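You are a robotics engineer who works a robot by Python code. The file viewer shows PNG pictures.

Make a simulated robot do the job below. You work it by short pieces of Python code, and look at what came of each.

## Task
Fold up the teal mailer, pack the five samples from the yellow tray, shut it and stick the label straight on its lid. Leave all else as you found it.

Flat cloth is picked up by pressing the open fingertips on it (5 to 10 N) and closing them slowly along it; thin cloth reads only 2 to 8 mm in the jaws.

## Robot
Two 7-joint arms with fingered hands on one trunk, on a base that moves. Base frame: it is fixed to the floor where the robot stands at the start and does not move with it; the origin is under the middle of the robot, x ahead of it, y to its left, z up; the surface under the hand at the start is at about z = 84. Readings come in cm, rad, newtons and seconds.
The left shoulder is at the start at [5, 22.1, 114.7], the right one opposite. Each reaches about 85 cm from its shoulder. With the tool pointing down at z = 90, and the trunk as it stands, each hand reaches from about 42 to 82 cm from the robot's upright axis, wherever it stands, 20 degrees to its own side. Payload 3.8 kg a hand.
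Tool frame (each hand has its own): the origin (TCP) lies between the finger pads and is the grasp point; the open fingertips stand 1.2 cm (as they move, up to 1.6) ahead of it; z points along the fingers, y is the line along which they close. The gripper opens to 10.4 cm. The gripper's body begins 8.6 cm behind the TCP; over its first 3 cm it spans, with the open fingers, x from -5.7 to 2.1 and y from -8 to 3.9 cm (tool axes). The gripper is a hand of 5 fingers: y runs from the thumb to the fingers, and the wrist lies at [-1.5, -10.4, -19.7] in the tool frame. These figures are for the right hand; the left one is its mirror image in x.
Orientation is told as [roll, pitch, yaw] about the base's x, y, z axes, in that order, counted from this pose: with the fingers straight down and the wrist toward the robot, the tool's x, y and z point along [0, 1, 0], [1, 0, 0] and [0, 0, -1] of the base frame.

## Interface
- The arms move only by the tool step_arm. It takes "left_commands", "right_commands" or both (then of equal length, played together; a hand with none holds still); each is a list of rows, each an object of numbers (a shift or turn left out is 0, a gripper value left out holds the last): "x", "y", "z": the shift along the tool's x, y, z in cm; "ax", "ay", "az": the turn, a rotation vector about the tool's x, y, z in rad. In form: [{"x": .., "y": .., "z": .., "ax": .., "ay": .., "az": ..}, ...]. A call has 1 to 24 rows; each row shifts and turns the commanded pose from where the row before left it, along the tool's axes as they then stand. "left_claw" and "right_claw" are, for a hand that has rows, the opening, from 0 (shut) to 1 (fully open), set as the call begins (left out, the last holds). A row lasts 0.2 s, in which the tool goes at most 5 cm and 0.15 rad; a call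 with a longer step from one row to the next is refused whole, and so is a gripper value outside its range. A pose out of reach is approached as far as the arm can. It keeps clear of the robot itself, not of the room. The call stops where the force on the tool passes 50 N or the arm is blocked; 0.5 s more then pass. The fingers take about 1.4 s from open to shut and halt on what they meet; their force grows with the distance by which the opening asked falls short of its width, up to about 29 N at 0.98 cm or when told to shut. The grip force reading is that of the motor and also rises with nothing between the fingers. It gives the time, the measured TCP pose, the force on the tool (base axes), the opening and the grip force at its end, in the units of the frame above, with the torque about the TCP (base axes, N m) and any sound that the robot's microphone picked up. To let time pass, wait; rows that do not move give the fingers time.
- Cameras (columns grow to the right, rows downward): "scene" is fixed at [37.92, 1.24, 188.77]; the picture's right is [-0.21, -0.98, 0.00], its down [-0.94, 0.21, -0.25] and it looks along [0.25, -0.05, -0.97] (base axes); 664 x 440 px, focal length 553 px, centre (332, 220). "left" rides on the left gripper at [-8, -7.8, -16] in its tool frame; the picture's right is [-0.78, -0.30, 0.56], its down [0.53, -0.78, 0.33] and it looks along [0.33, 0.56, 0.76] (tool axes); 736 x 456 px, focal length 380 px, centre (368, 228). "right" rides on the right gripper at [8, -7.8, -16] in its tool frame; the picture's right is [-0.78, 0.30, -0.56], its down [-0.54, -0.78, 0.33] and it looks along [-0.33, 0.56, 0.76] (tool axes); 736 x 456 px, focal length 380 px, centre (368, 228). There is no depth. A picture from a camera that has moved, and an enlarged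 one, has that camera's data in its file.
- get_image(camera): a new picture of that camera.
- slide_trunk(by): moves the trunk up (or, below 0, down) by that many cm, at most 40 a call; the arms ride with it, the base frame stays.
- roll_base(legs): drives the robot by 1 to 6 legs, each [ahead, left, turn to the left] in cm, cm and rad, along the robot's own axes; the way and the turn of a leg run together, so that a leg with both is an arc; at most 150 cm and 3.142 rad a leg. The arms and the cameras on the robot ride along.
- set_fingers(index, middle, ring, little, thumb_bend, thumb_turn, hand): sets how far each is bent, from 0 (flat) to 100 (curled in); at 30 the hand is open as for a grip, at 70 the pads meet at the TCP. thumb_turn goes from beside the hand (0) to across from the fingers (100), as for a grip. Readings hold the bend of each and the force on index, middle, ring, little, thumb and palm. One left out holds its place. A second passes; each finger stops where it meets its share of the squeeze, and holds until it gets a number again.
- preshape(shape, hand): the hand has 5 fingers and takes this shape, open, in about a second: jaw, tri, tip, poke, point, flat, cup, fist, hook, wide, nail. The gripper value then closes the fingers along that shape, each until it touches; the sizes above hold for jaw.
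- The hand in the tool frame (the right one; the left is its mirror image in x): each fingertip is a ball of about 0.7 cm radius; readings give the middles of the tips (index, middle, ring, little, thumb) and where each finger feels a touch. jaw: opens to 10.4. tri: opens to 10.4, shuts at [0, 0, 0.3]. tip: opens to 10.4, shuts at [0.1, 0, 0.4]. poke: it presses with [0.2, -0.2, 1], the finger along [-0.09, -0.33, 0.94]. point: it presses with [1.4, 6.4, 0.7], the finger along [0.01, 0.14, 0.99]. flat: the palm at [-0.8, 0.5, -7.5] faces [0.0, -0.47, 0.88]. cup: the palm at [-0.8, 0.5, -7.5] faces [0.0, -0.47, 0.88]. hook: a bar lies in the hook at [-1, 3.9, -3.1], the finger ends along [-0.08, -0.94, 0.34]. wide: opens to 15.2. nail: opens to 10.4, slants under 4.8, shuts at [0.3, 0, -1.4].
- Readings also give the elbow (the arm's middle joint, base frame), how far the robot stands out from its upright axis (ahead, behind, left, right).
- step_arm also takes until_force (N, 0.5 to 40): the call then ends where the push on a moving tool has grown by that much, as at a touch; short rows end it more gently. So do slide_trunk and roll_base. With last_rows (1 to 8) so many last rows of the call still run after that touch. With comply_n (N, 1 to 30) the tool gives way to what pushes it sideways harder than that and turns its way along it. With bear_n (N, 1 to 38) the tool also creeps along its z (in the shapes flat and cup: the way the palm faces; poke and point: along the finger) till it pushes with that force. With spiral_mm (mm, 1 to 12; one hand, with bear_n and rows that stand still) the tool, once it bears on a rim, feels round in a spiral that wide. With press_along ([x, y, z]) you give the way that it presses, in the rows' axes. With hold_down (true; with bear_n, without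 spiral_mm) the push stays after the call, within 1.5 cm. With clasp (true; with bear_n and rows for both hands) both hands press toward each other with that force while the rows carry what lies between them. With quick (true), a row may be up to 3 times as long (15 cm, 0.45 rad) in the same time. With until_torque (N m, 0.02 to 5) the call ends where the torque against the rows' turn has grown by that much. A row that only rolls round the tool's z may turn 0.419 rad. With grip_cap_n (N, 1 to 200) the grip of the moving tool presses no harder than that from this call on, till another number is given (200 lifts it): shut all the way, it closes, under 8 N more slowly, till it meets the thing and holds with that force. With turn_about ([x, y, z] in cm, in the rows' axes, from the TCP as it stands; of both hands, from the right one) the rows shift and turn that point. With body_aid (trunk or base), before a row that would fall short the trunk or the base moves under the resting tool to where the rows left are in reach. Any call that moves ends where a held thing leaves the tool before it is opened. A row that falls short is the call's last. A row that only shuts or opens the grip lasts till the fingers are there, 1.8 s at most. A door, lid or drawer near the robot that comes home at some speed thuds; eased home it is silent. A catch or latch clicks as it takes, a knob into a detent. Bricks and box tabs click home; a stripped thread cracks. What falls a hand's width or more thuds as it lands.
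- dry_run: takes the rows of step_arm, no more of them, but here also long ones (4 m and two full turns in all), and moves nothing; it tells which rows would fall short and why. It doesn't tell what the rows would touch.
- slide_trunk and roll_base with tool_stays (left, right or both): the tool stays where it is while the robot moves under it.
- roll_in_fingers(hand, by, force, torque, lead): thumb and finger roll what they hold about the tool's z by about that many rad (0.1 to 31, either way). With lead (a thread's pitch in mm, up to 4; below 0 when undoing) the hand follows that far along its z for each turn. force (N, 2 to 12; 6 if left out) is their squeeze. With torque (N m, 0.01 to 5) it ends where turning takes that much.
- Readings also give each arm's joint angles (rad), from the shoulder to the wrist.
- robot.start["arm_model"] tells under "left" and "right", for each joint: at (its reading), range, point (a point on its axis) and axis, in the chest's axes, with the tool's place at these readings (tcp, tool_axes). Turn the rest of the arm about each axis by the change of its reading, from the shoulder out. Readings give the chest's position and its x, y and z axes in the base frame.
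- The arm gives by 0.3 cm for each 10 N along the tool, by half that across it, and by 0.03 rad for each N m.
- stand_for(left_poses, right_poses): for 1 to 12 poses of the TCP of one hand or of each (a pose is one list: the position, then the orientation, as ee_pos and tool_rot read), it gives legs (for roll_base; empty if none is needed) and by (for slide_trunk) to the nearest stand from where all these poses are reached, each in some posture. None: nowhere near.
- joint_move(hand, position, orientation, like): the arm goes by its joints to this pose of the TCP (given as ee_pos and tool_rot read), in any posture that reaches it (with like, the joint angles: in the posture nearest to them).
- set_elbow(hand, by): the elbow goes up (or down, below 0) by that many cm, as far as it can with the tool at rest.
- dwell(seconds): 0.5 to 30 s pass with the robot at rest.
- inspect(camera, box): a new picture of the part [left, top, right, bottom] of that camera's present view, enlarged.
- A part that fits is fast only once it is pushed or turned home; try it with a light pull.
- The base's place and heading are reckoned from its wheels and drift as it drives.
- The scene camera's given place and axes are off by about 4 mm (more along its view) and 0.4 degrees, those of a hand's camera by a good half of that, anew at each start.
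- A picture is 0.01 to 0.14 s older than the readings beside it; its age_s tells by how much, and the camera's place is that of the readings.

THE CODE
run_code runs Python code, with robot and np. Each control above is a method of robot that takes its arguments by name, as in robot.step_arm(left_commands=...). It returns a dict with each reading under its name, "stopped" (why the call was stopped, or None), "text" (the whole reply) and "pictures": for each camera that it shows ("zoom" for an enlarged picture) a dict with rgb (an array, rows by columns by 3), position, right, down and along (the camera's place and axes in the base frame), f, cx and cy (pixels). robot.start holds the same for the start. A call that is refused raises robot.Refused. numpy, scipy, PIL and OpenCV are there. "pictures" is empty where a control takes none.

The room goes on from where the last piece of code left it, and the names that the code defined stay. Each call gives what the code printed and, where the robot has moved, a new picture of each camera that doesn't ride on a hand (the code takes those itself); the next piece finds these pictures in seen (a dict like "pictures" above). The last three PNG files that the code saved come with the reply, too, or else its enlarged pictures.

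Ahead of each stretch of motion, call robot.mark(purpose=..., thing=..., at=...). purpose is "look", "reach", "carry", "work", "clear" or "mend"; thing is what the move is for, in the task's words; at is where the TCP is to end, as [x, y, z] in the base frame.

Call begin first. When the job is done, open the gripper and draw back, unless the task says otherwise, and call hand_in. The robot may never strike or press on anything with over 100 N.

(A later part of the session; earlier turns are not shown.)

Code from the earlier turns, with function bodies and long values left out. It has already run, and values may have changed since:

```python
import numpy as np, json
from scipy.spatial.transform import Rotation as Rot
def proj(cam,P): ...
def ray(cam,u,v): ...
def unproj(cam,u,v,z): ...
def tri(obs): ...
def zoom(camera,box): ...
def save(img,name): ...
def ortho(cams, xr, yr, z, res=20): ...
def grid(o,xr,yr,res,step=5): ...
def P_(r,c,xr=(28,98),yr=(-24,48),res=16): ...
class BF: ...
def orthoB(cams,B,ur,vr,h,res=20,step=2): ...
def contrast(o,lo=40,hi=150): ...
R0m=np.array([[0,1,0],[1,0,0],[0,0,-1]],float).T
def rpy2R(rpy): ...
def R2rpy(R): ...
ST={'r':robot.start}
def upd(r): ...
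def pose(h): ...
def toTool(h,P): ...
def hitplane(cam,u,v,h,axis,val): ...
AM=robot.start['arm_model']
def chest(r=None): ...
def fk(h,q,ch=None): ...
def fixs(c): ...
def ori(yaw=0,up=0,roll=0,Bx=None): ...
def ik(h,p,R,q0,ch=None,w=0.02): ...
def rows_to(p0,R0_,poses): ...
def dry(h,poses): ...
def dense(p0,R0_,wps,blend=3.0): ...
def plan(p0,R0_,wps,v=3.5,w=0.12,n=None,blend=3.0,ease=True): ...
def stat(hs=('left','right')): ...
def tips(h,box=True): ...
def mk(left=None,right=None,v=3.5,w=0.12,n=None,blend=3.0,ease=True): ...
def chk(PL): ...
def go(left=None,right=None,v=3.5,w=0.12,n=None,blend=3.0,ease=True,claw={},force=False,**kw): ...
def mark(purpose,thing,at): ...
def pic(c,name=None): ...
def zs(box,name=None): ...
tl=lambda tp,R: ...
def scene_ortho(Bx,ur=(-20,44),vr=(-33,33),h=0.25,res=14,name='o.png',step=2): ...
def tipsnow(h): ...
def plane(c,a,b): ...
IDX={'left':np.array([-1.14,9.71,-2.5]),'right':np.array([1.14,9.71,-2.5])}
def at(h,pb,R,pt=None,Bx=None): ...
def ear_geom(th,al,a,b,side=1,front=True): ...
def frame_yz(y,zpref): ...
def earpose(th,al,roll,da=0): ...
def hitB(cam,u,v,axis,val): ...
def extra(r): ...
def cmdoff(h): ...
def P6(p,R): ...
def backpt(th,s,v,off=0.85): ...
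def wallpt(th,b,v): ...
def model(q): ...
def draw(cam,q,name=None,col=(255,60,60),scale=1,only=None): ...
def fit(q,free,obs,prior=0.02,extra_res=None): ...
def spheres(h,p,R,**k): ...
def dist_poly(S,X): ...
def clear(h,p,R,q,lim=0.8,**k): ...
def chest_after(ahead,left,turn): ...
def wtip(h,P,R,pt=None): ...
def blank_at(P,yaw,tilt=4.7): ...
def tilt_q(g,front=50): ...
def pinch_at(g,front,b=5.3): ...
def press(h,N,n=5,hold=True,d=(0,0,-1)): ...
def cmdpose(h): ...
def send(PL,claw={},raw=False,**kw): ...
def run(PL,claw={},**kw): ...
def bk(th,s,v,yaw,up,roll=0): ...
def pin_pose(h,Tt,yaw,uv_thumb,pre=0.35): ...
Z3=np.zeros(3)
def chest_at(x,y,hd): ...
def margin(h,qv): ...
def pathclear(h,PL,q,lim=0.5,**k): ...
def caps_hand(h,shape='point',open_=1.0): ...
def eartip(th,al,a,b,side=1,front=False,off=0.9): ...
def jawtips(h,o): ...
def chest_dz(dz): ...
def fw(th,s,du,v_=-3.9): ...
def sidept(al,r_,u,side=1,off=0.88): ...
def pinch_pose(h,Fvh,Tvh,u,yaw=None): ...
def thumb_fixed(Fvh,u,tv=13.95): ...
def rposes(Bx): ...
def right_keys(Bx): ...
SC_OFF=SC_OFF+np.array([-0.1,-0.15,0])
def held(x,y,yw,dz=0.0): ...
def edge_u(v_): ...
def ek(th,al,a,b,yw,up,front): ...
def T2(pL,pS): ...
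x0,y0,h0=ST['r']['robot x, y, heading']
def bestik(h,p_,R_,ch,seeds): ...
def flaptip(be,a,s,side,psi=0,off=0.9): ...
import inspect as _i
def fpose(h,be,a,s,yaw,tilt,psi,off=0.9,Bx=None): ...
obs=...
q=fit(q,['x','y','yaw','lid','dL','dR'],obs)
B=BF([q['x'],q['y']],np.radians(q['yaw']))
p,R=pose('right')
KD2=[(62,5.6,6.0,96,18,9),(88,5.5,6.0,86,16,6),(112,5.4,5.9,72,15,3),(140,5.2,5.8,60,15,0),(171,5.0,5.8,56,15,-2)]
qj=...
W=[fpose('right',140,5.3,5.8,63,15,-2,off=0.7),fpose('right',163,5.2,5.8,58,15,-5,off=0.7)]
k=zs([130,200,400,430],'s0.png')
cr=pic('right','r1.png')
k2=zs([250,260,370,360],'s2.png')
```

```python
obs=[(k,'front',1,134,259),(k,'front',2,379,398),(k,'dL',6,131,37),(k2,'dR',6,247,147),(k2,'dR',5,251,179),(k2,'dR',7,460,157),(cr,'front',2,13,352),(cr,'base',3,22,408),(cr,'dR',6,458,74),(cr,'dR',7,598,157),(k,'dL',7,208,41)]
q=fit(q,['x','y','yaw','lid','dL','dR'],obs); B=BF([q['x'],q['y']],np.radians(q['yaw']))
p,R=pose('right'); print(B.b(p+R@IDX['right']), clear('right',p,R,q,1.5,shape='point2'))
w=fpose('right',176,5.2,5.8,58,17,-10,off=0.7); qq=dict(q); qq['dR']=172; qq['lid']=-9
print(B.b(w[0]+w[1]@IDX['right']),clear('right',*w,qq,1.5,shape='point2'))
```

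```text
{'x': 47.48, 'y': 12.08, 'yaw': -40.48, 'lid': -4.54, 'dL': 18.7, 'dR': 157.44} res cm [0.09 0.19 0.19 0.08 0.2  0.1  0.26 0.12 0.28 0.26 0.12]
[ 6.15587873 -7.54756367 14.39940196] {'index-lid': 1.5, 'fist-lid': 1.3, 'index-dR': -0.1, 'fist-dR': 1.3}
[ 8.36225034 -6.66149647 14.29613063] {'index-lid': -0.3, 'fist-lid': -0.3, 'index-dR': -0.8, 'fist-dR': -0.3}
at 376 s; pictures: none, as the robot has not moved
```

```python
w=at('right',[7.8,-7.1,14.4],ori(58,17,0))
r=run(mk(right=[w],v=0.8,w=0.1),); stat()
k=zs([130,190,400,430],'s0.png');cr=pic('right','r1.png');k2=zs([250,240,370,340],'s2.png')
```

```text
> left_touch: [[-0.53, 0.9, 0.26], [1.03, 0.98, 0.5], [2.86, 0.7, 0.17], -, [-0.09, -0.21, -0.06]]
  > right_touch: [[1.1, 6.75, 0.46], -, -, -, -]
right n 4 err [-0.22  0.2   0.09] 0.009
L tcp [53.2  24.01 85.67] box [-3.39 12.78  1.67] rpy [  -3.6   18.2 -133.4] F [0.9, 0.2, 24.0] w 1.32 ff [17.7, 9.3, 4.7, 0.0, 36.0, 0.0] q [1.31, 0.19, -1.07, 1.06, 1.35, -1.71, -1.36]
R tcp [43.11 -1.17 96.62] box [  5.28 -12.92  12.62] rpy [ -0.3 -17.4  17.4] F [-1.6, 1.5, 1.6] w 9.6 ff [2.8, 0.0, 0.0, 0.0, 0.0, 0.0] q [-0.25, 1.63, 0.3, 2.28, 1.14, -0.57, 0.5]
at 378 s; pictures: scene, s0.png, r1.png, s2.png
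```

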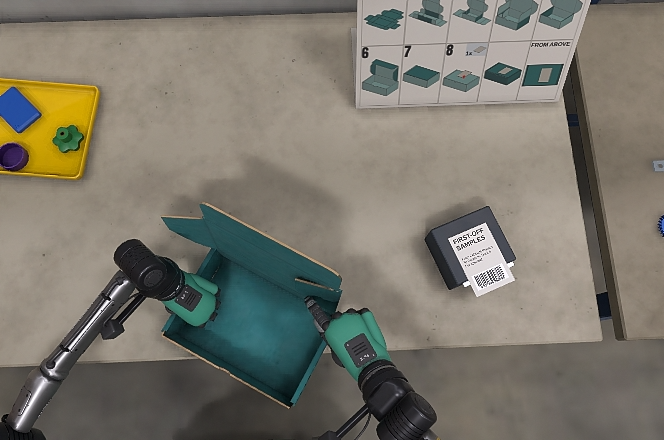

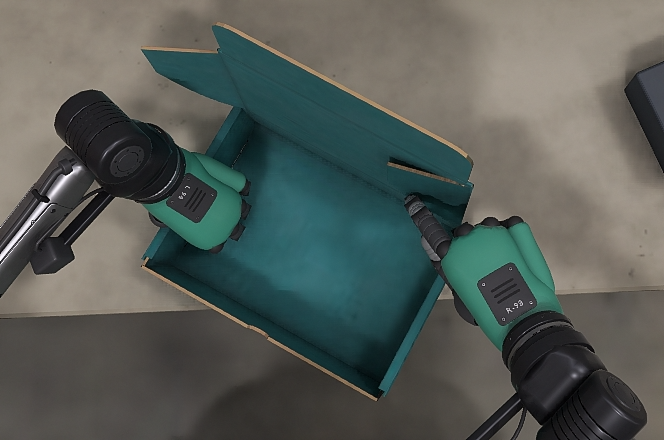

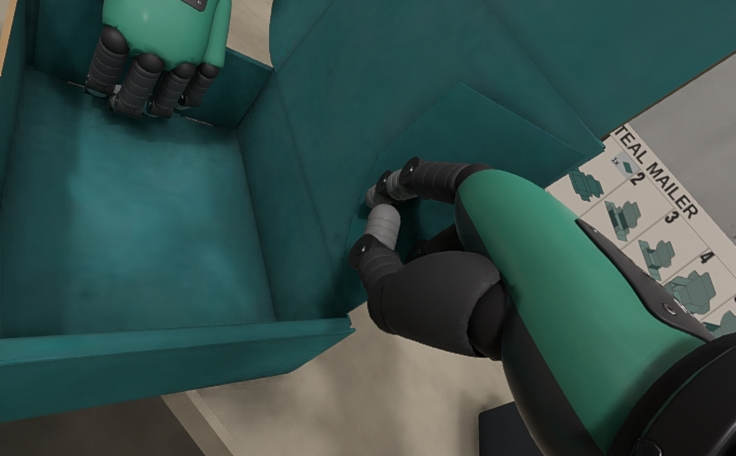

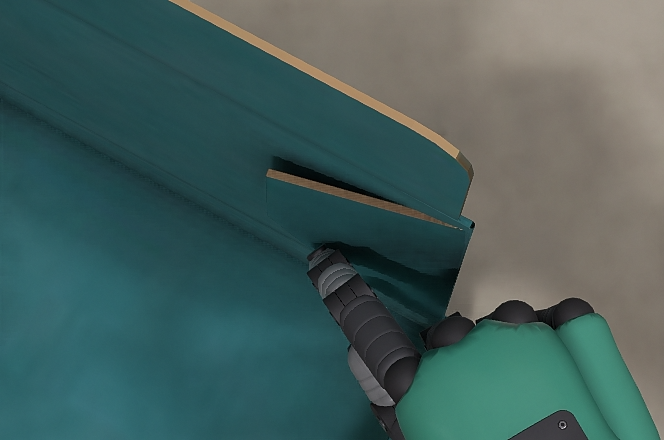

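```python
W=[at('right',[4.6,-8.0,14.3],ori(58,15,0)),at('right',[2.4,-10.6,14.2],ori(58,14,0)),at('right',[1.0,-14.0,14.5],ori(56,12,0)),at('right',[-2.5,-15.0,16.0],ori(50,6,0))]
PL=mk(right=W,v=2.5,w=0.1,blend=2.0); print(chk(PL), W[-1][0])
qq=dict(q); qq['dR']=90; qq['lid']=0
print(clear('right',*W[-1],qq,2.0,shape='point2'))
mark('clear','right dust flap of the teal mailer',W[-1][0])
r=run(PL); stat()
k=zs([130,190,400,430],'s0.png');cr=pic('right','r1.png');k2=zs([260,270,380,370],'s2.png')
```

```text
DRY: right hand would fall short: row 5, 6, 7 (row 5: joint 4 at its end (1 is at the shoulder); short by 2.3 cm and 0.052 rad; the last pose is in reach with the trunk moved by -15.0 cm; with body_aid the robot looks for a place from which the rows are in reach)
False [2.97620726e+01 6.21561662e-02 9.93310178e+01]
{}
DRY: right hand would fall short: row 5, 6, 7 (row 5: joint 4 at its end (1 is at the shoulder); short by 2.3 cm and 0.052 rad; the last pose is in reach with the trunk moved by -15.0 cm; with body_aid the robot looks for a place from which the rows are in reach)
Traceback (most recent call last):
  File "code181", line 6, in <module>
    r=run(PL); stat()
  File "code66", line 23, in run
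    if not chk(PL): raise RuntimeError('dry run failed')
                    ^^^^^^^^^^^^^^^^^^^^^^^^^^^^^^^^^^^^
RuntimeError: dry run failed
at 378 s; pictures: scene
```

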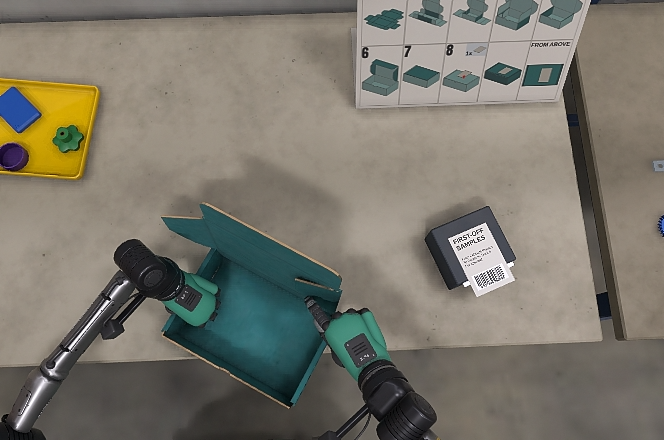

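```python
W=[at('right',[4.6,-8.0,14.3],ori(60,15,0)),at('right',[2.6,-10.6,14.2],ori(68,14,0)),at('right',[2.0,-15.0,14.3],ori(75,10,0))]
PL=mk(right=W,v=2.5,w=0.1,blend=2.0); print(W[-1][0])
print(clear('right',*W[-1],qq,2.5,shape='point2'))
mark('clear','right dust flap of the teal mailer',W[-1][0])
r=run(PL); stat()
k=zs([130,190,400,430],'s0.png');cr=pic('right','r1.png');k2=zs([260,270,380,370],'s2.png')
```

```text
[34.75046088 -5.18369582 97.18865166]
{}
  > left_touch: [[-0.49, 0.97, 0.35], [1.02, 0.87, 0.54], [2.81, 0.64, 0.09], -, [-0.19, -0.16, 0.06]]
right n 6 err [-0.   -0.22  0.  ] 0.004
L tcp [53.21 24.01 85.67] box [-3.39 12.79  1.67] rpy [  -3.6   18.2 -133.4] F [-1.2, 2.6, 24.4] w 1.32 ff [17.5, 9.5, 4.6, 0.0, 35.8, 0.1] q [1.31, 0.19, -1.07, 1.06, 1.35, -1.71, -1.36]
R tcp [34.75 -5.4  97.19] box [  1.67 -21.56  13.19] rpy [ 0.2 -9.9 34.5] F [-0.6, 0.2, -0.2] w 0.0 ff [0.0, 0.1, 0.1, 0.0, 0.1, 0.1] q [-0.33, 1.15, 0.66, 2.26, 1.64, -1.14, -0.35]
at 379 s; pictures: scene, s0.png, r1.png, s2.png
```

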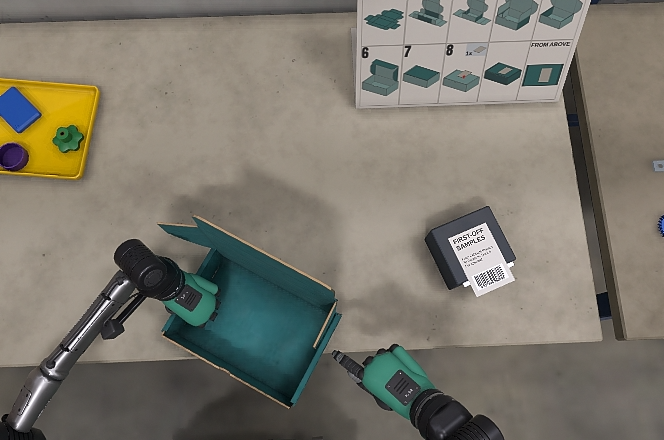

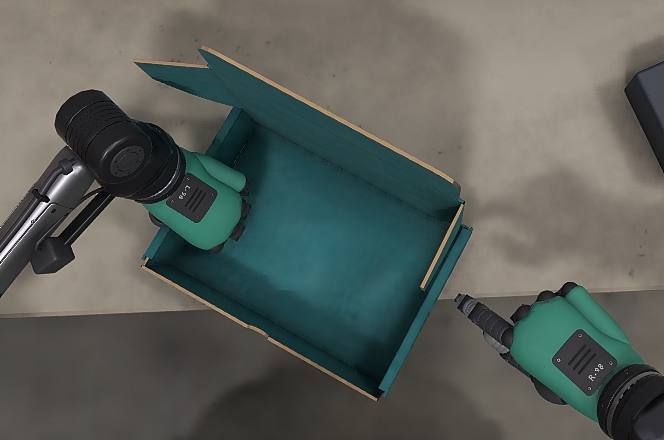

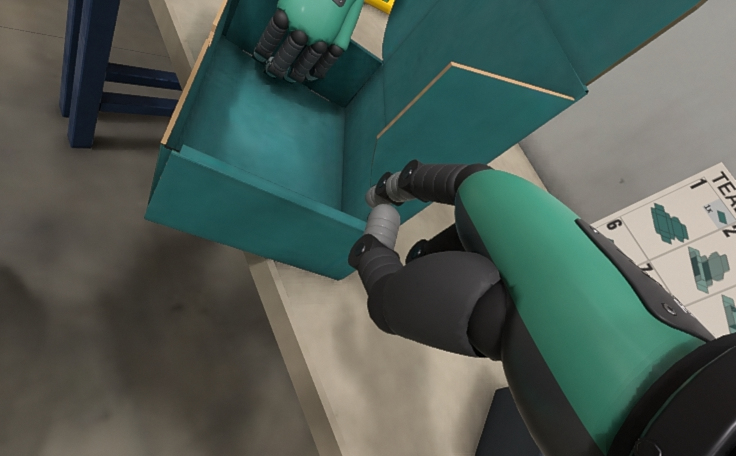

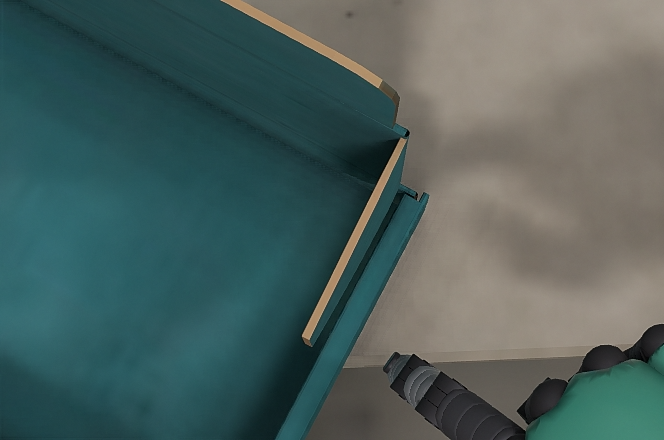

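```python
obs=[(k,'front',1,142,266),(k,'front',2,377,400),(k,'dL',6,135,62),(k2,'dR',6,306,339),(k2,'dR',7,404,139),(cr,'front',2,163,144),(cr,'base',3,145,217),(cr,'base',2,338,280),(cr,'dR',6,452,64),(cr,'dR',5,378,137),(cr,'dR',7,573,100),(k,'dL',7,207,66)]
q=fit(q,['x','y','yaw','lid','dL','dR'],obs); B=BF([q['x'],q['y']],np.radians(q['yaw']))
print(x0,y0,h0, ST['r']['text'][-900:])
pL,RL=pose('left'); Bn=BF([62,15],np.radians(-28))
pb=B.b(pL); Rb=B.R.T@RL
tgt=(Bn.w(pb)+[0,0,0.55],Bn.R@Rb); print(tgt[0])
print(chk(mk(left=[tgt],v=2.5)))
ch=chest_at(19,38,np.radians(-28))
print(bestik('left',*tgt,ch,[ST['r']['left_joint angles']]))
```

```text
{'x': 47.56, 'y': 12.04, 'yaw': -40.51, 'lid': -1.13, 'dL': 19.42, 'dR': 88.15} res cm [0.14 0.22 0.2  0.15 0.11 0.27 0.06 0.11 0.16 0.1  0.31 0.16]
-0.98 29.17 -0.167 t_elbow: [35.56, 48.84, 104.41]
right_ee_pos: [34.75, -5.4, 97.19]
right_tool_rot: [0.004, -0.173, 0.602]
right_force: [-0.6, 0.2, -0.2]
right_moment: [0.01, -0.02, 0.01]
right_gripper_width: 0.0
right_grasp_force: 0.0
right_shape: point
right_bend: [29.0, 100.0, 100.0, 100.0, 98.0, 87.0]
right_finger forces: [0.0, 0.1, 0.1, 0.0, 0.1, 0.1]
right_fingertips: [[1.45, 6.35, -0.04], [-0.86, -0.67, -5.65], [-2.5, -1.01, -6.35], [-3.77, -1.07, -6.61], [1.8, 3.05, -2.66]]
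right_joint angles: [-0.332, 1.154, 0.658, 2.264, 1.641, -1.14, -0.349]
right_elbow: [-6.24, -19.68, 104.42]
right joints allow a turn about the tool's z of: [0.698, -2.967]
trunk travel left (down, up): [-22.3, 23.3]
robot x, y, heading: [-0.97, 29.16, -0.167]
stands out: [64.1, 36.8, 34.6, 56.9]
chest position: [0.43, 29.32, 115.19]
chest axes: [[0.9766, -0.1631, -0.1402], [0.1648, 0.9863, -0.0001], [0.1383, -0.023, 0.9901]]
[64.9204438  27.90971587 86.22      ]
DRY: left hand would fall short: row 5, 6 (row 5: the arm is stretched; short by 2.3 cm and 0.035 rad; the last pose is in reach with the trunk moved by -10.0 cm; with body_aid the robot looks for a place from which the rows are in reach)
False
(array([ 1.02970213,  0.66869578, -0.9084171 ,  1.77323417,  1.34703671,
       -1.63043542, -0.69078853]), np.float64(3.8601116057451286e-05))
at 379 s; pictures: scene
```

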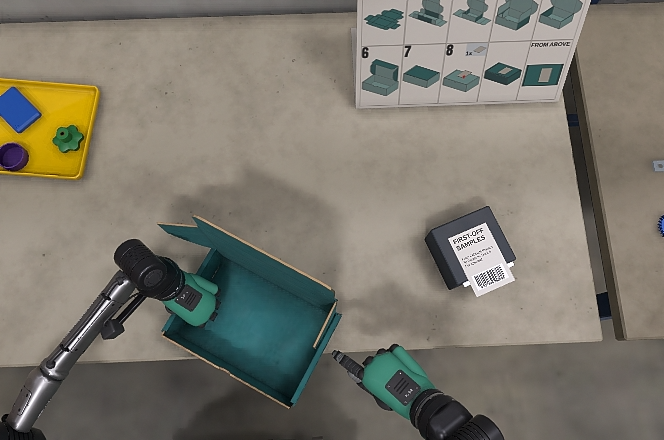

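```python
pL,RL=pose('left'); pbL=B.b(pL); RbL=B.R.T@RL
Bn=BF([57.5,14],np.radians(-28))
tgt=(Bn.w(pbL)+[0,0,0.2],Bn.R@RbL)
PL=mk(left=[tgt],v=2.0,w=0.06)
PL['left']=[(pL+[0,0,0.1],RL),(pL+[0,0,0.2],RL)]+[(np.r_[p_[:2],pL[2]+0.2],R_) for p_,R_ in PL['left']]
mark('carry','teal mailer',tgt[0])
r=run(PL); stat()
k=zs([120,130,400,400],'s0.png');cr=pic('right','r1.png');cl=pic('left','l1.png')
```

```text
> left_touch: [[-0.49, 0.94, 0.33], [1.08, 0.93, 0.59], [2.78, 0.79, 0.11], -, [-0.09, -0.2, 0.06]]
left n 7 err [-0.    0.25 -0.05] 0.013
L tcp [60.42 27.16 85.82] box [-0.05 19.85  1.82] rpy [  -4.    17.6 -121.2] F [-3.0, -0.2, 6.9] w 1.24 ff [14.8, 10.3, 4.7, 0.0, 26.8, 0.1] q [1.44, 0.06, -1.02, 0.56, 1.32, -1.65, -1.48]
R tcp [34.83 -5.43 97.16] box [  1.67 -21.55  13.16] rpy [ 0.2 -9.9 34.5] F [0.1, 0.1, -0.7] w 0.0 ff [0.0, 0.1, 0.0, 0.0, 0.1, 0.0] q [-0.33, 1.15, 0.66, 2.26, 1.64, -1.14, -0.35]
at 381 s; pictures: scene, s0.png, r1.png, l1.png
```

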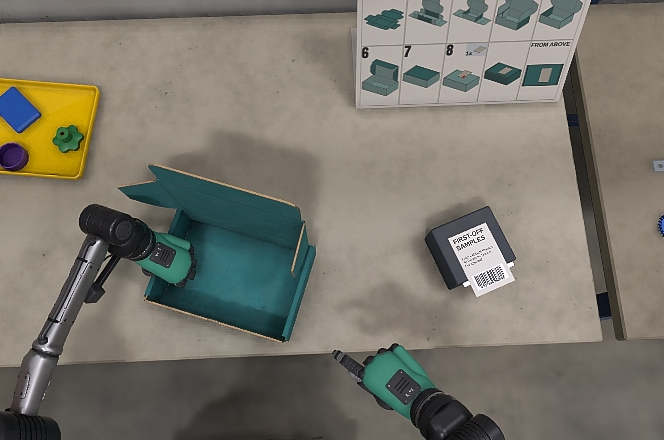

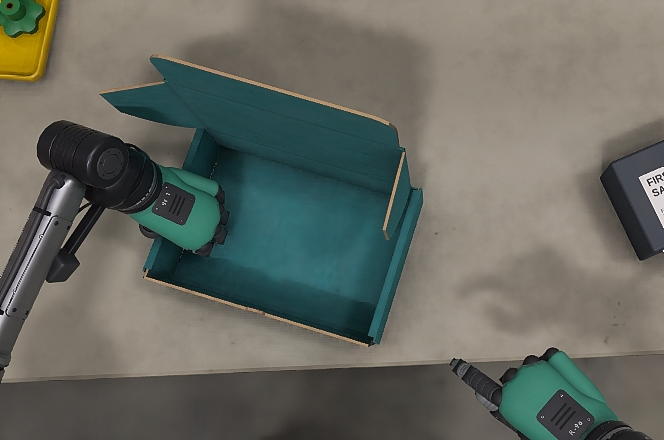

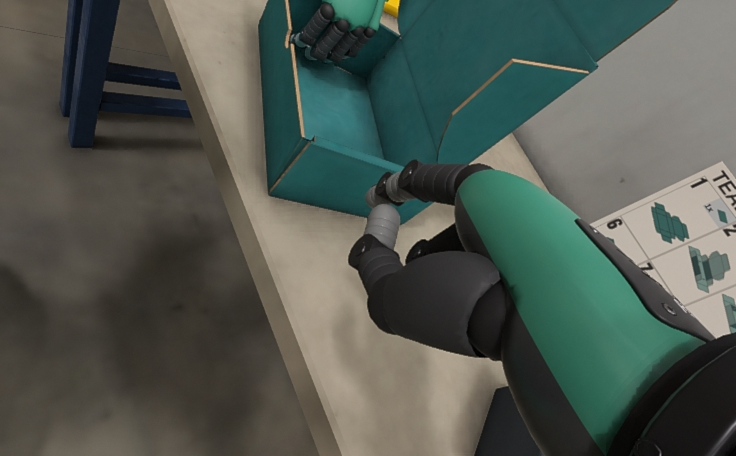

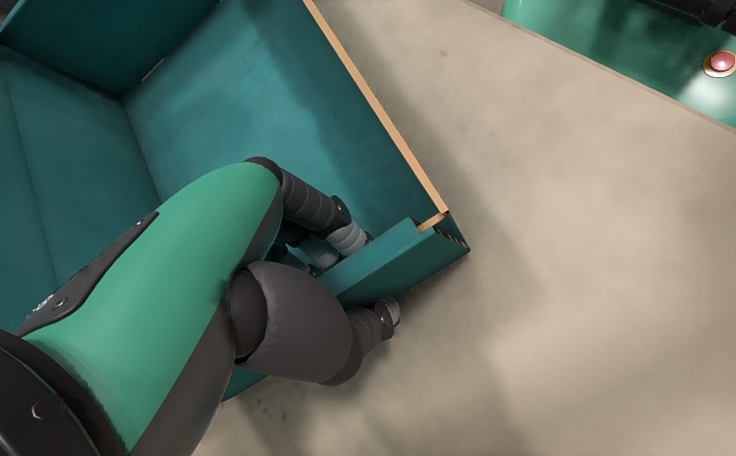

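```python
def leg_to(x,y,hd):
    xr,yr,hr=ST['r']['robot x, y, heading']; d=Rot.from_euler('z',-hr).as_matrix()[:2,:2]@[x-xr,y-yr]; t=hd-hr
    V=np.eye(2) if abs(t)<1e-4 else np.array([[np.sin(t),-(1-np.cos(t))],[1-np.cos(t),np.sin(t)]])/t
    a=np.linalg.solve(V,d); return [float(a[0]),float(a[1]),float(t)]
lg=leg_to(19,38,np.radians(-28)); print(lg)
mark('reach','samples in the yellow tray (stand for packing)',pose('left')[0])
r=upd(robot.roll_base(legs=[lg],tool_stays='left')); extra(r); print(r['stopped'],r['robot x, y, heading']); stat()
k=zs([120,130,400,400],'s0.png');cr=pic('right','r1.png');cl=pic('left','l1.png')
```

```text
[16.138805892329934, 14.86683824405355, -0.32169219055841225]
  > left_touch: [[-0.51, 0.92, 0.3], [1.0, 0.93, 0.5], [2.88, 0.66, 0.09], -, [-0.18, -0.19, 0.0]]
None [19.25, 38.19, -0.489]
L tcp [60.25 26.93 85.7 ] box [-0.03 19.56  1.7 ] rpy [  -4.    17.5 -121.2] F [0.6, 2.7, 10.8] w 1.26 ff [13.6, 9.2, 3.7, 0.1, 29.5, 0.1] q [1.0, 0.67, -0.94, 1.9, 1.33, -1.61, -0.58]
R tcp [41.43 -5.95 97.29] box [  7.02 -17.66  13.29] rpy [ 0.3 -9.8 15.9] F [0.8, -0.7, 0.8] w 0.0 ff [0.0, 0.0, 0.1, 0.1, 0.0, 0.0] q [-0.33, 1.15, 0.66, 2.26, 1.64, -1.14, -0.35]
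at 386 s; pictures: scene, s0.png, r1.png, l1.png
```

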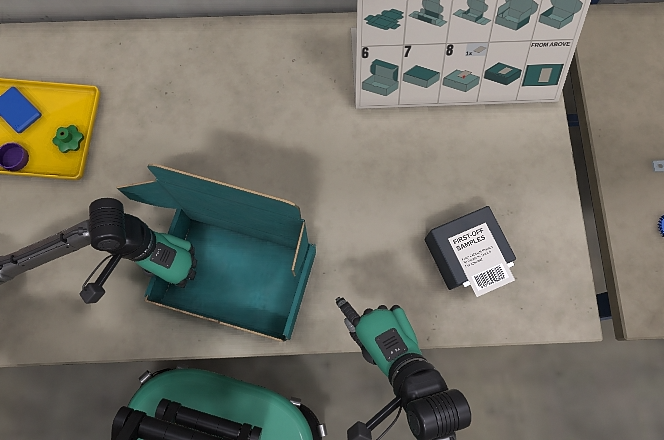

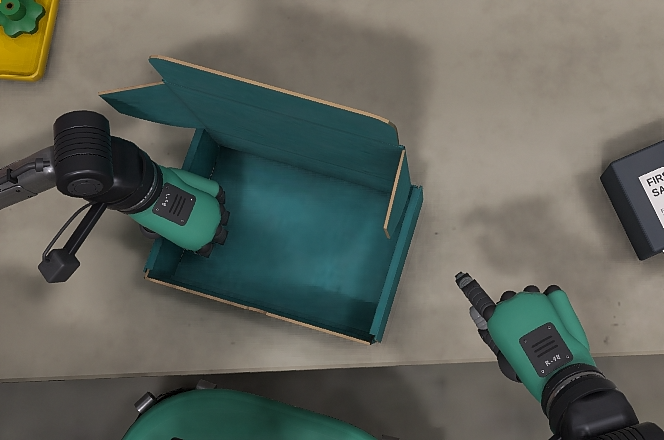

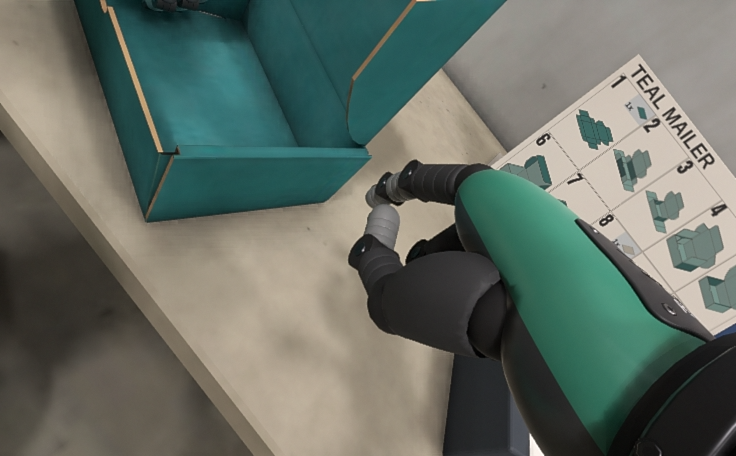

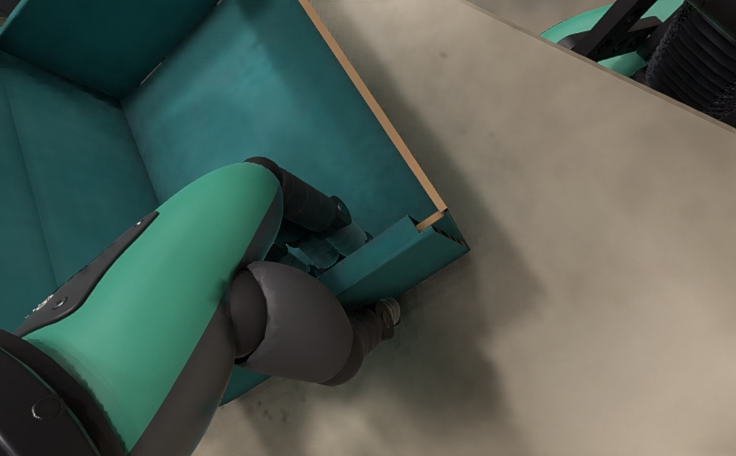

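```python
x0,y0,h0=ST['r']['robot x, y, heading']
q.update(x=57.3,y=13.8,yaw=-28)
oh=[(cr,'front',2,160,152),(cr,'base',3,146,220),(cr,'base',2,327,202),(cr,'dR',5,354,77),(cl,'front',1,445,209),(cl,'base',0,470,249)]
qh=fit(q,['x','y','yaw','front'],oh)
os_=[(k,'front',1,145,278),(k,'front',2,370,343),(k,'dL',6,100,95),(k,'dL',7,163,82),(k,'dR',6,386,231),(k,'dR',7,402,151),(k,'back',2,423,187)]
qs=fit(qh,['x','y','yaw','lid','dL','dR'],os_)
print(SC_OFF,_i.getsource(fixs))
```

```text
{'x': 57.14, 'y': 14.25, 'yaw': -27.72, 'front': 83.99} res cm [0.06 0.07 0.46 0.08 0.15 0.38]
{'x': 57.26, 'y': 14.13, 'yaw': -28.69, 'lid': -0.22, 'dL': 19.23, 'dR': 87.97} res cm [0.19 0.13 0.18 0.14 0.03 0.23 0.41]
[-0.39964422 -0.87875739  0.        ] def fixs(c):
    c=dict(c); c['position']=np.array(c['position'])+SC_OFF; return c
at 386 s; pictures: none, as the robot has not moved
```

```python
q=dict(qs); q.update(x=57.2,y=14.2,yaw=-28.2); B=BF([q['x'],q['y']],np.radians(q['yaw']))
qn=dict(q); qn.update(x=64.5,y=14.0,yaw=-28.2); Bn=BF([qn['x'],qn['y']],np.radians(qn['yaw']))
qR=ST['r']['right_joint angles']; qL=ST['r']['left_joint angles']
for nm,pb,o in (('side',[-4.6,-12.75,1.9],(90,-16,8)),('side',[-4.0,-12.75,1.9],(90,-16,14)),('front',[-8.6,-3.8,1.9],(0,-15,0))):
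    w=at('right',pb,ori(*o,Bx=Bn),Z3,Bn); j,e=ik('right',*w,qR)
    print(nm,j.round(2),round(e,2),round(margin('right',j),2))
    for ld in (0,12):
        qq=dict(qn); qq['lid']=ld; print('  ',ld,clear('right',*w,qq,1.0,shape='jaw',open_=0.1))
KL=[(8,5.9,6.2,104,18,0),(35,5.8,6.0,101,18,7),(62,5.6,6.0,96,18,9),(88,5.5,6.0,86,16,6),(112,5.4,5.9,72,15,3),(140,5.3,5.8,63,15,-2),(163,5.2,5.8,58,15,-5)]
j=qL
for kd in KL:
    w=fpose('left',*kd,off=0.7,Bx=Bn); qq=dict(qn); qq['dL']=kd[0]; qq['lid']=kd[-1]
    j,e=ik('left',*w,j); print(kd,w[0].round(1),clear('left',*w,qq,0.8,shape='point2'),j.round(2),round(e,2))
```

```text
side [-1.12  2.48  0.96  1.63  2.21 -0.98 -0.86] 0.0 0.03
   0 {'finger-base': -0.0, 'thumb-efR': -0.3, 'finger-efR': 0.0, 'finger-ebR': 0.5, 'palm-dR': -0.1, 'wrist-dR': 0.4, 'thumb-sR': -0.6, 'finger-sR': 0.3, 'palm-sR': 0.9, 'thumb-spR': -0.6, 'palm-spR': 0.3, 'thumb-inR': 0.1, 'finger-inR': -0.4, 'palm-inR': 0.3, 'finger-table': 0.3}
   12 {'finger-base': -0.0, 'thumb-efR': -0.3, 'finger-efR': 0.0, 'finger-ebR': 0.5, 'palm-dR': -1.4, 'wrist-dR': -0.0, 'thumb-sR': -0.6, 'finger-sR': 0.3, 'palm-sR': 0.9, 'thumb-spR': -0.6, 'palm-spR': 0.3, 'thumb-inR': 0.1, 'finger-inR': -0.4, 'palm-inR': 0.3, 'finger-table': 0.3}
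side [-1.12  2.54  0.92  1.53  2.35 -1.04 -0.91] 0.41 0.03
   0 {'finger-base': -0.1, 'thumb-efR': -0.3, 'finger-efR': 0.0, 'finger-ebR': 0.3, 'palm-ebR': 0.7, 'palm-dR': -0.8, 'wrist-dR': 0.1, 'thumb-sR': -0.5, 'finger-sR': 0.2, 'palm-sR': 0.4, 'thumb-spR': -0.5, 'palm-spR': -0.1, 'thumb-inR': 0.1, 'finger-inR': -0.4, 'palm-inR': -0.1, 'finger-table': 0.2}
   12 {'finger-base': -0.1, 'thumb-efR': -0.3, 'finger-efR': 0.0, 'finger-ebR': 0.3, 'palm-ebR': 0.7, 'thumb-dR': 0.8, 'palm-dR': -1.7, 'wrist-dR': 0.2, 'thumb-sR': -0.5, 'finger-sR': 0.2, 'palm-sR': 0.4, 'thumb-spR': -0.5, 'palm-spR': -0.1, 'thumb-inR': 0.1, 'finger-inR': -0.4, 'palm-inR': -0.1, 'finger-table': 0.2}
front [-1.12  2.54  1.06  2.09  1.2  -1.09  1.6 ] 1.39 0.03
   0 {'finger-base': 0.1, 'thumb-front': -1.0, 'finger-front': 0.1, 'finger-table': 0.4}
   12 {'finger-base': 0.1, 'thumb-front': -1.0, 'finger-front': 0.1, 'finger-table': 0.4}
(8, 5.9, 6.2, 104, 18, 0) [84.7 29.4 96.8] {'index-dL': 0.1} [ 1.64  0.35 -1.07  0.19  2.01 -1.87 -1.82] 1.51
(35, 5.8, 6.0, 101, 18, 7) [81.2 30.5 96.3] {'index-dL': 0.1} [ 1.47  0.6  -1.02  0.72  2.1  -1.75 -1.57] 0.0
(62, 5.6, 6.0, 96, 18, 9) [78.1 30.1 95.8] {'index-dL': -0.0} [ 1.34  0.77 -0.99  1.1   2.14 -1.56 -1.39] 0.0
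(88, 5.5, 6.0, 86, 16, 6) [75.7 29.  96.2] {'index-dL': -0.1} [ 1.28  0.91 -0.99  1.4   2.1  -1.33 -1.15] 0.0
(112, 5.4, 5.9, 72, 15, 3) [73.8 27.4 96.6] {'index-dL': -0.3} [ 1.25  1.03 -1.01  1.67  1.97 -1.06 -0.82] 0.0
(140, 5.3, 5.8, 63, 15, -2) [73.5 24.8 96.9] {'index-dL': -0.4} [ 1.27  1.02 -1.05  1.76  1.8  -0.93 -0.55] 0.0
(163, 5.2, 5.8, 58, 15, -5) [74.3 22.9 96.9] {'fist-lid': 0.2, 'index-dL': -0.4, 'fist-dL': 0.2} [ 1.3   0.98 -1.08  1.75  1.68 -0.89 -0.4 ] 0.0
at 386 s; pictures: none, as the robot has not moved
```

```python
print(AM['right']['range'])
seedsR=[qR,[0.62,0.82,-0.41,1.72,1.59,-1.52,-0.61],[0.8,0.8,-0.6,1.9,1.0,-1.0,0.5],[0.3,1.0,-0.3,2.2,0.5,-0.8,0.8]]
for nm,pb,o in (('side',[-4.8,-12.75,1.9],(90,-16,0)),('side',[-4.8,-12.75,1.9],(90,-16,-5)),('front',[-8.6,-3.8,1.9],(0,-15,0)),('front',[-8.6,-6.8,1.9],(0,-15,0))):
    w=at('right',pb,ori(*o),Z3); j,e=bestik('right',*w,None,seedsR)
    print(nm,j.round(2),round(e,2),round(margin('right',j),2))
    for ld in (0,12):
        qq=dict(q); qq['lid']=ld; print('  ',ld,{a:b for a,b in clear('right',*w,qq,1.5,shape='jaw',open_=0.1).items() if 'dR' in a or 'lid' in a})
    print(chk(mk(right=[(w[0]+[0,0,11],w[1]),w])))
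j=qL
for kd in KL:
    w=fpose('left',*kd,off=0.7); qq=dict(q); qq['dL']=kd[0]; qq['lid']=kd[-1]
    j,e=ik('left',*w,j); print(kd,w[0].round(1),j.round(2),round(e,2))
```

```text
[[-1.15192, 2.96706], [-0.40143, 2.56563], [-2.56563, 2.56563], [0.03491, 2.51327], [-2.86234, 2.86234], [-2.00713, 2.00713], [-3.00197, 3.00197]]
side [ 0.83  0.9  -0.76  2.05  1.36 -1.55 -0.66] 0.0 0.46
   0 {'palm-dR': 0.9}
   12 {'palm-dR': -0.8, 'wrist-dR': 0.3}
True
side [ 0.68  0.85 -0.61  2.12  1.24 -1.59 -0.71] 0.0 0.39
   0 {}
   12 {'palm-dR': -0.1, 'wrist-dR': 1.0}
True
front [ 0.92  0.7  -1.06  2.32  0.69 -1.81  1.27] 0.0 0.19
   0 {}
   12 {}
True
front [ 0.82  0.79 -0.95  2.36  0.7  -1.78  1.19] 0.0 0.15
   0 {}
   12 {}
True
(8, 5.9, 6.2, 104, 18, 0) [77.4 29.6 96.8] [ 1.26  0.6  -0.68  0.99  1.89 -1.81 -1.41] 0.0
(35, 5.8, 6.0, 101, 18, 7) [73.9 30.7 96.3] [ 1.1   0.73 -0.63  1.3   1.95 -1.7  -1.27] 0.0
(62, 5.6, 6.0, 96, 18, 9) [70.8 30.3 95.8] [ 0.98  0.82 -0.59  1.53  1.96 -1.55 -1.14] 0.0
(88, 5.5, 6.0, 86, 16, 6) [68.4 29.2 96.2] [ 0.89  0.91 -0.56  1.76  1.88 -1.36 -0.92] 0.0
(112, 5.4, 5.9, 72, 15, 3) [66.5 27.6 96.6] [ 0.82  0.98 -0.55  1.98  1.7  -1.15 -0.58] 0.0
(140, 5.3, 5.8, 63, 15, -2) [66.2 25.  96.9] [ 0.84  0.94 -0.59  2.05  1.5  -1.09 -0.32] 0.0
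(163, 5.2, 5.8, 58, 15, -5) [67.  23.1 96.9] [ 0.88  0.89 -0.63  2.04  1.37 -1.08 -0.18] 0.0
at 386 s; pictures: scene
```

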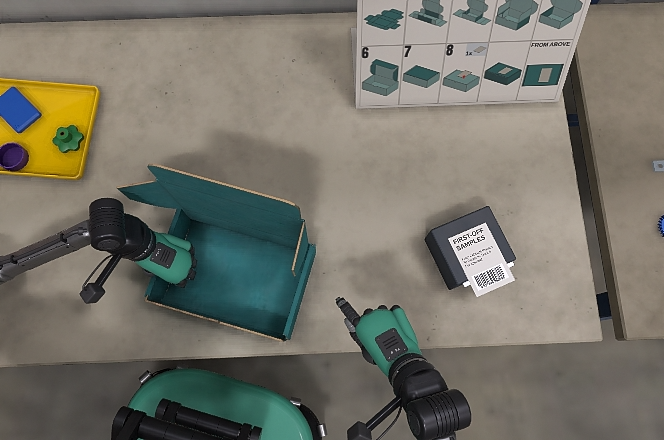

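```python
pL,RL=pose('left'); print(B.b(pL).round(2), Rot.from_matrix(B.R.T@RL@R0m.T).as_euler('xyz',degrees=True).round(1))
wP=at('right',[-5.0,-12.7,2.0],ori(90,-16,-4),Z3)
wA=at('right',[-6.0,-12.6,11.5],ori(88,-4,-4),Z3)
WR1=[at('right',[-5.5,-18.5,13.0],ori(70,2,-2),Z3),wA]
WL1=[at('left',[-3.4,12.7,5.0],ori(-92,-10,0),Z3),at('left',[-3.2,13.0,10.0],ori(-93,0,0),Z3),at('left',[-2.0,17.5,13.3],ori(-96,10,0),Z3)]
PL=mk(left=WL1,right=WR1,v=3.0); print(chk(PL),len(PL['left']))
print('L');pathclear('left',PL,q,0.4,shape='jaw',open_=0.35)
print('R');pathclear('right',PL,q,1.0,shape='jaw',open_=0.5)
print('R now',clear('right',*pose('right'),q,2.0,shape='jaw',open_=1))
wM=at('right',[-5.3,-12.6,6.5],ori(90,-8,-4),Z3)
P2={'right':plan(*wA,[wM,wP],2.0,0.1)}; pathclear('right',P2,q,0.5,shape='jaw',open_=0.4)
WL2=[at('left',[-1.0,24.5,13.2],ori(-98,15,0),Z3),at('left',[6,28.0,12.8],ori(-101,17,0),Z3),at('left',[10.6,26.5,12.6],ori(-104,18,0),Z3),fpose('left',10,5.9,6.2,104,18,0,off=0.9)]
P3={'left':plan(*WL1[-1],WL2,4.0,0.12)}; print('L2',clear('left',*WL1[-1],q,1.5,shape='point2'));pathclear('left',P3,q,1.2,shape='point2')
j=qL
for w in WL1+WL2: j,e=ik('left',*w,j); print(w[0].round(1),j.round(2),round(e,2))
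```

```text
[-3.33 12.66  1.7 ] [ -4.   17.5 -93. ]
True 8
L
0 [-3.3 12.7  2.6] {'thumb-efL': 0.1, 'thumb-sL': -0.2, 'thumb-spL': -0.2, 'thumb-inL': 0.4}
R
R now {}
4 [ -5.1 -12.7   3. ] {'thumb-efR': 0.3, 'thumb-sR': 0.0, 'thumb-spR': 0.0}
5 [ -5.  -12.7   2. ] {'finger-base': -0.2, 'thumb-efR': -0.0, 'thumb-sR': -0.3, 'thumb-spR': -0.3, 'thumb-inR': 0.4, 'finger-table': 0.1}
L2 {}
[60.2 27.  89. ] [ 0.97  0.74 -0.83  1.98  1.41 -1.53 -0.6 ] 0.0
[60.5 27.2 94. ] [ 0.95  0.79 -0.69  1.99  1.6  -1.51 -0.66] 0.0
[63.7 30.6 97.3] [ 0.88  0.86 -0.51  1.89  1.84 -1.54 -0.88] 0.0
[67.9 36.3 97.2] [ 0.8   0.94 -0.39  1.73  1.98 -1.64 -1.1 ] 0.0
[75.7 36.  96.8] [ 1.06  0.77 -0.49  1.27  1.91 -1.83 -1.32] 0.0
[79.1 32.5 96.6] [ 1.26  0.59 -0.58  0.91  1.82 -1.9  -1.47] 0.0
[77.4 29.6 96.8] [ 1.23  0.56 -0.59  0.99  1.82 -1.85 -1.4 ] 0.0
at 386 s; pictures: scene
```

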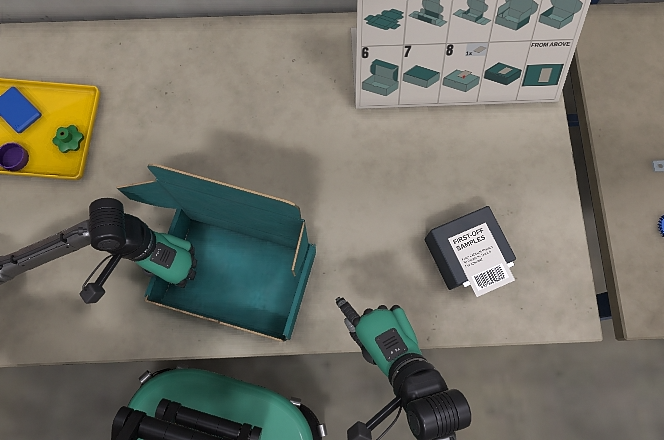

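```python
mark('reach','teal mailer right wall (to steady it)',wP[0])
r=upd(robot.preshape(shape='jaw',hand='right'))
pL,RL=pose('left')
PLl=plan(pL,RL,WL1,3.0,0.12); PLl=[(pL+[0,0,0.1],RL),(pL+[0,0,0.3],RL)]+PLl
PLr=plan(*pose('right'),WR1,3.0,0.12,len(PLl))
assert len(PLr)==len(PLl)
r=run({'left':PLl,'right':PLr},claw={'left':0.35,'right':0.42}); stat()
k=zs([120,130,400,400],'s0.png');cr=pic('right','r1.png');cl=pic('left','l1.png')
```

```text
left n 8 err [ 0.03  0.21 -0.04] 0.006
right n 8 err [-0.1   0.07  0.06] 0.003
L tcp [63.74 30.78 97.26] box [-2.07 17.7  13.26] rpy [  -0.2   -9.7 -124.2] F [-0.1, -1.6, -0.4] w 3.79 ff [0.1, 0.0, 0.0, 0.0, 0.1, 0.0] q [0.89, 0.88, -0.52, 1.89, 1.85, -1.54, -0.88]
R tcp [45.86  6.   95.56] box [ -6.12 -12.59  11.56] rpy [-4.   4.1 59.6] F [-1.0, 0.2, -0.7] w 4.44 ff [0.1, 0.1, 0.0, 0.0, 0.0, 0.0] q [-0.48, 2.08, 0.58, 2.19, 2.26, -0.8, -0.92]
at 390 s; pictures: scene, s0.png, r1.png, l1.png
```

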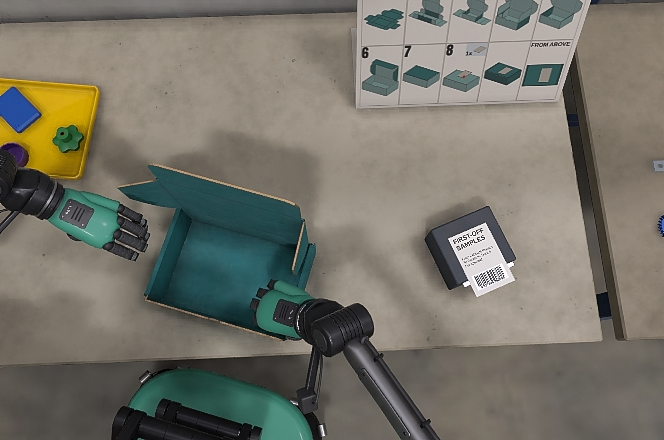

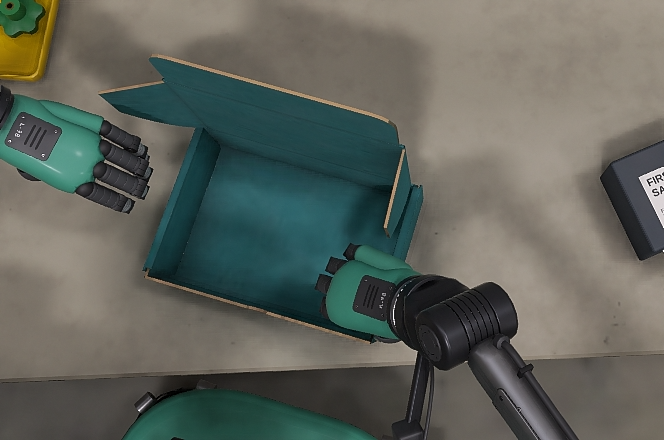

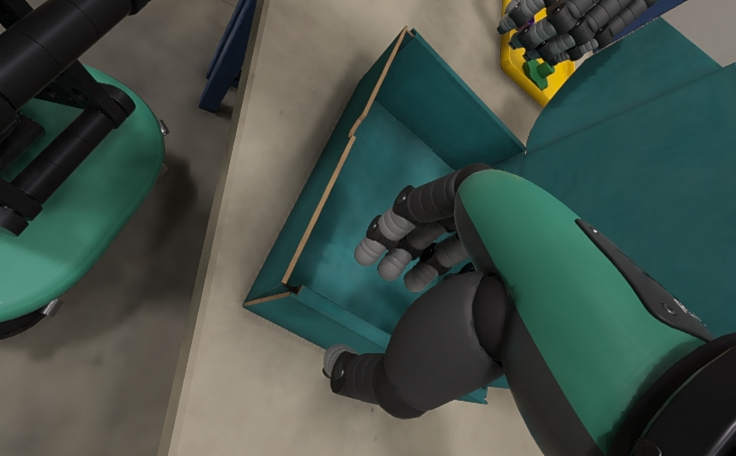

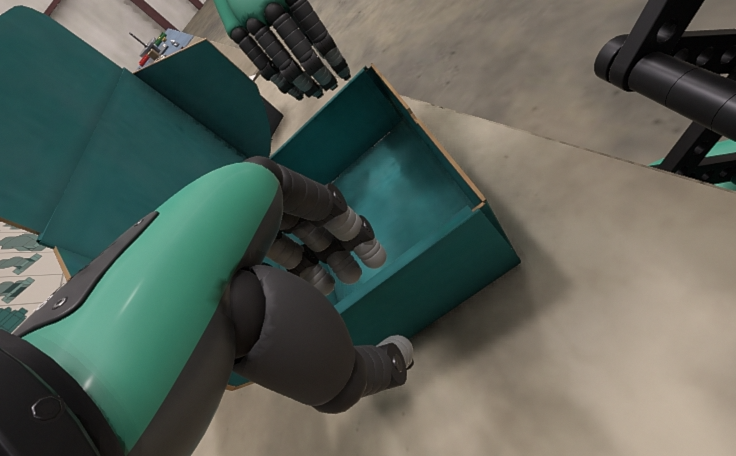

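```python
wP=at('right',[-5.0,-12.7,2.3],ori(90,-16,-4),Z3)
PL=mk(left=WL2,right=[wM,wP],v=3.5); 
ok=chk(PL); print(ok,len(PL['left']),ST['r']['right_elbow'])
if ok:
    mark('reach','left dust flap of the teal mailer',WL2[-1][0])
    r=upd(robot.preshape(shape='point',hand='left'))
    r=run(mk(left=WL2,right=[wM,wP],v=3.5)); stat()
    k=zs([80,130,360,400],'s0.png');cr=pic('right','r1.png');cl=pic('left','l1.png')
```

```text
True 8 [11.12, -10.84, 125.46]
left n 8 err [-0.06 -0.17  0.15] 0.003
right n 8 err [-0.   -0.07  0.12] 0.003
L tcp [77.34 29.43 96.99] box [10.55 22.94 12.99] rpy [   0.   -18.1 -132.4] F [0.5, -0.1, -0.1] w 0.0 ff [0.0, 0.0, 0.0, 0.1, 0.0, 0.1] q [1.24, 0.56, -0.58, 1.0, 1.82, -1.85, -1.4]
R tcp [46.79  5.3  86.42] box [ -4.97 -12.76   2.42] rpy [-4.1 16.1 61.9] F [0.3, -0.7, -1.3] w 4.44 ff [0.0, 0.0, 0.0, 0.1, 0.2, 0.1] q [-0.7, 2.36, 0.54, 2.12, 2.07, -0.62, -0.79]
at 394 s; pictures: scene, s0.png, r1.png, l1.png
```

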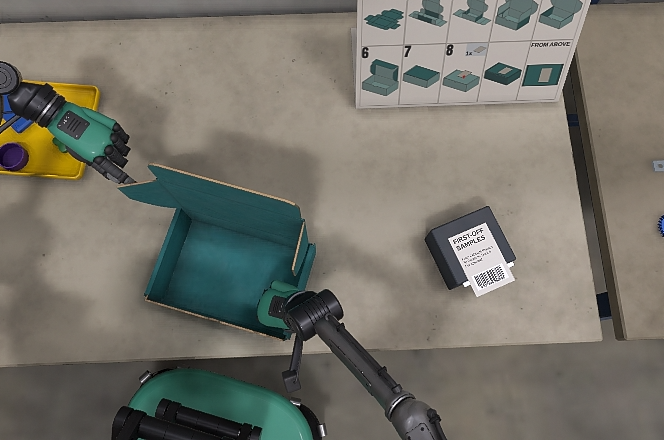

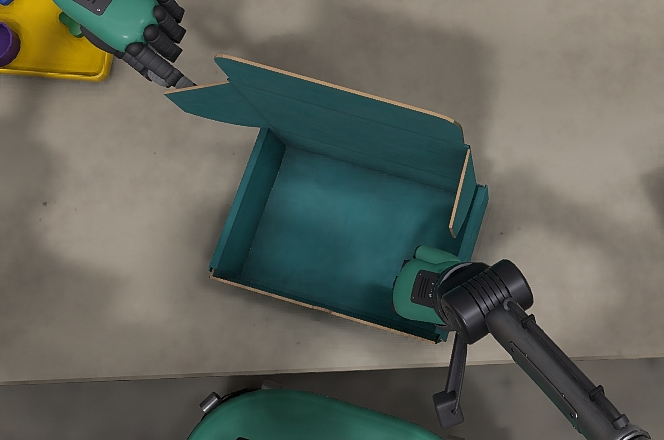

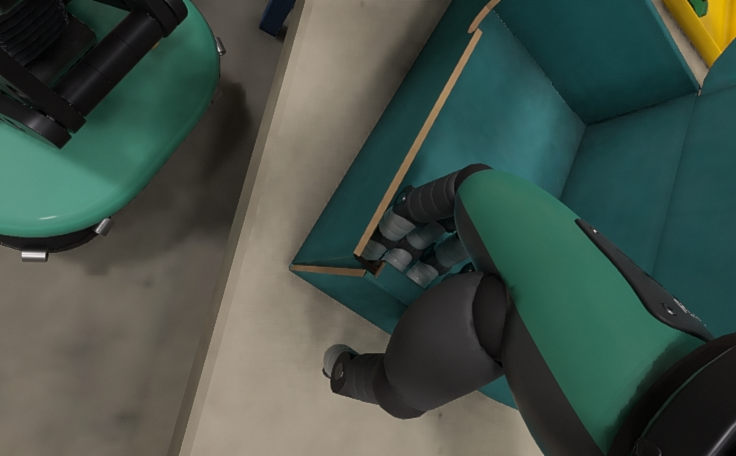

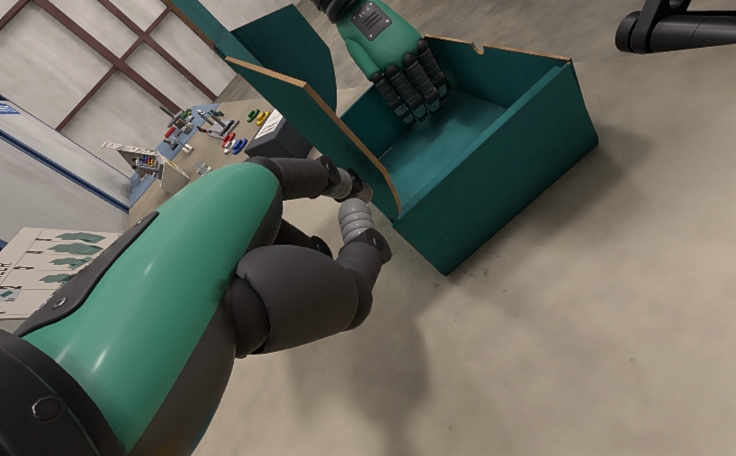

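```python
mark('work','teal mailer (hold it down)',wP[0])
p,R=pose('right')
r=send({'right':[(p,R)]*11},claw={'right':0.0},bear_n=22,hold_down=True,press_along=[float(x) for x in R.T@np.array([0,0,-1.])]); stat()
k=zs([80,130,360,400],'s0.png');cr=pic('right','r1.png');cl=pic('left','l1.png')
```

```text
> left_mean force: [0.07, 0.02, 0.0]
  > right_mean force: [-4.66, -5.66, 21.52]
  > right_touch: [[0.18, 0.43, 0.41], [-0.97, 0.4, 0.38], [-2.77, 0.3, 0.08], -, [-0.06, -0.7, 0.1]]
right n 11 err [ 0.02  0.09 -0.7 ] 0.017
L tcp [77.2  29.42 96.96] box [10.43 22.86 12.96] rpy [ 1.000e-01 -1.800e+01 -1.323e+02] F [0.9, -0.7, 0.2] w 0.0 ff [0.0, 0.0, 0.1, 0.0, 0.0, 0.0] q [1.24, 0.56, -0.58, 1.0, 1.82, -1.85, -1.4]
R tcp [46.81  5.39 85.72] box [ -4.99 -12.67   1.72] rpy [-3.9 15.2 62.2] F [-5.2, -5.3, 22.1] w 0.62 ff [15.5, 6.3, 3.5, 0.0, 43.0, 0.0] q [-0.73, 2.35, 0.55, 2.11, 2.07, -0.61, -0.81]
at 398 s; pictures: scene, s0.png, r1.png, l1.png
```

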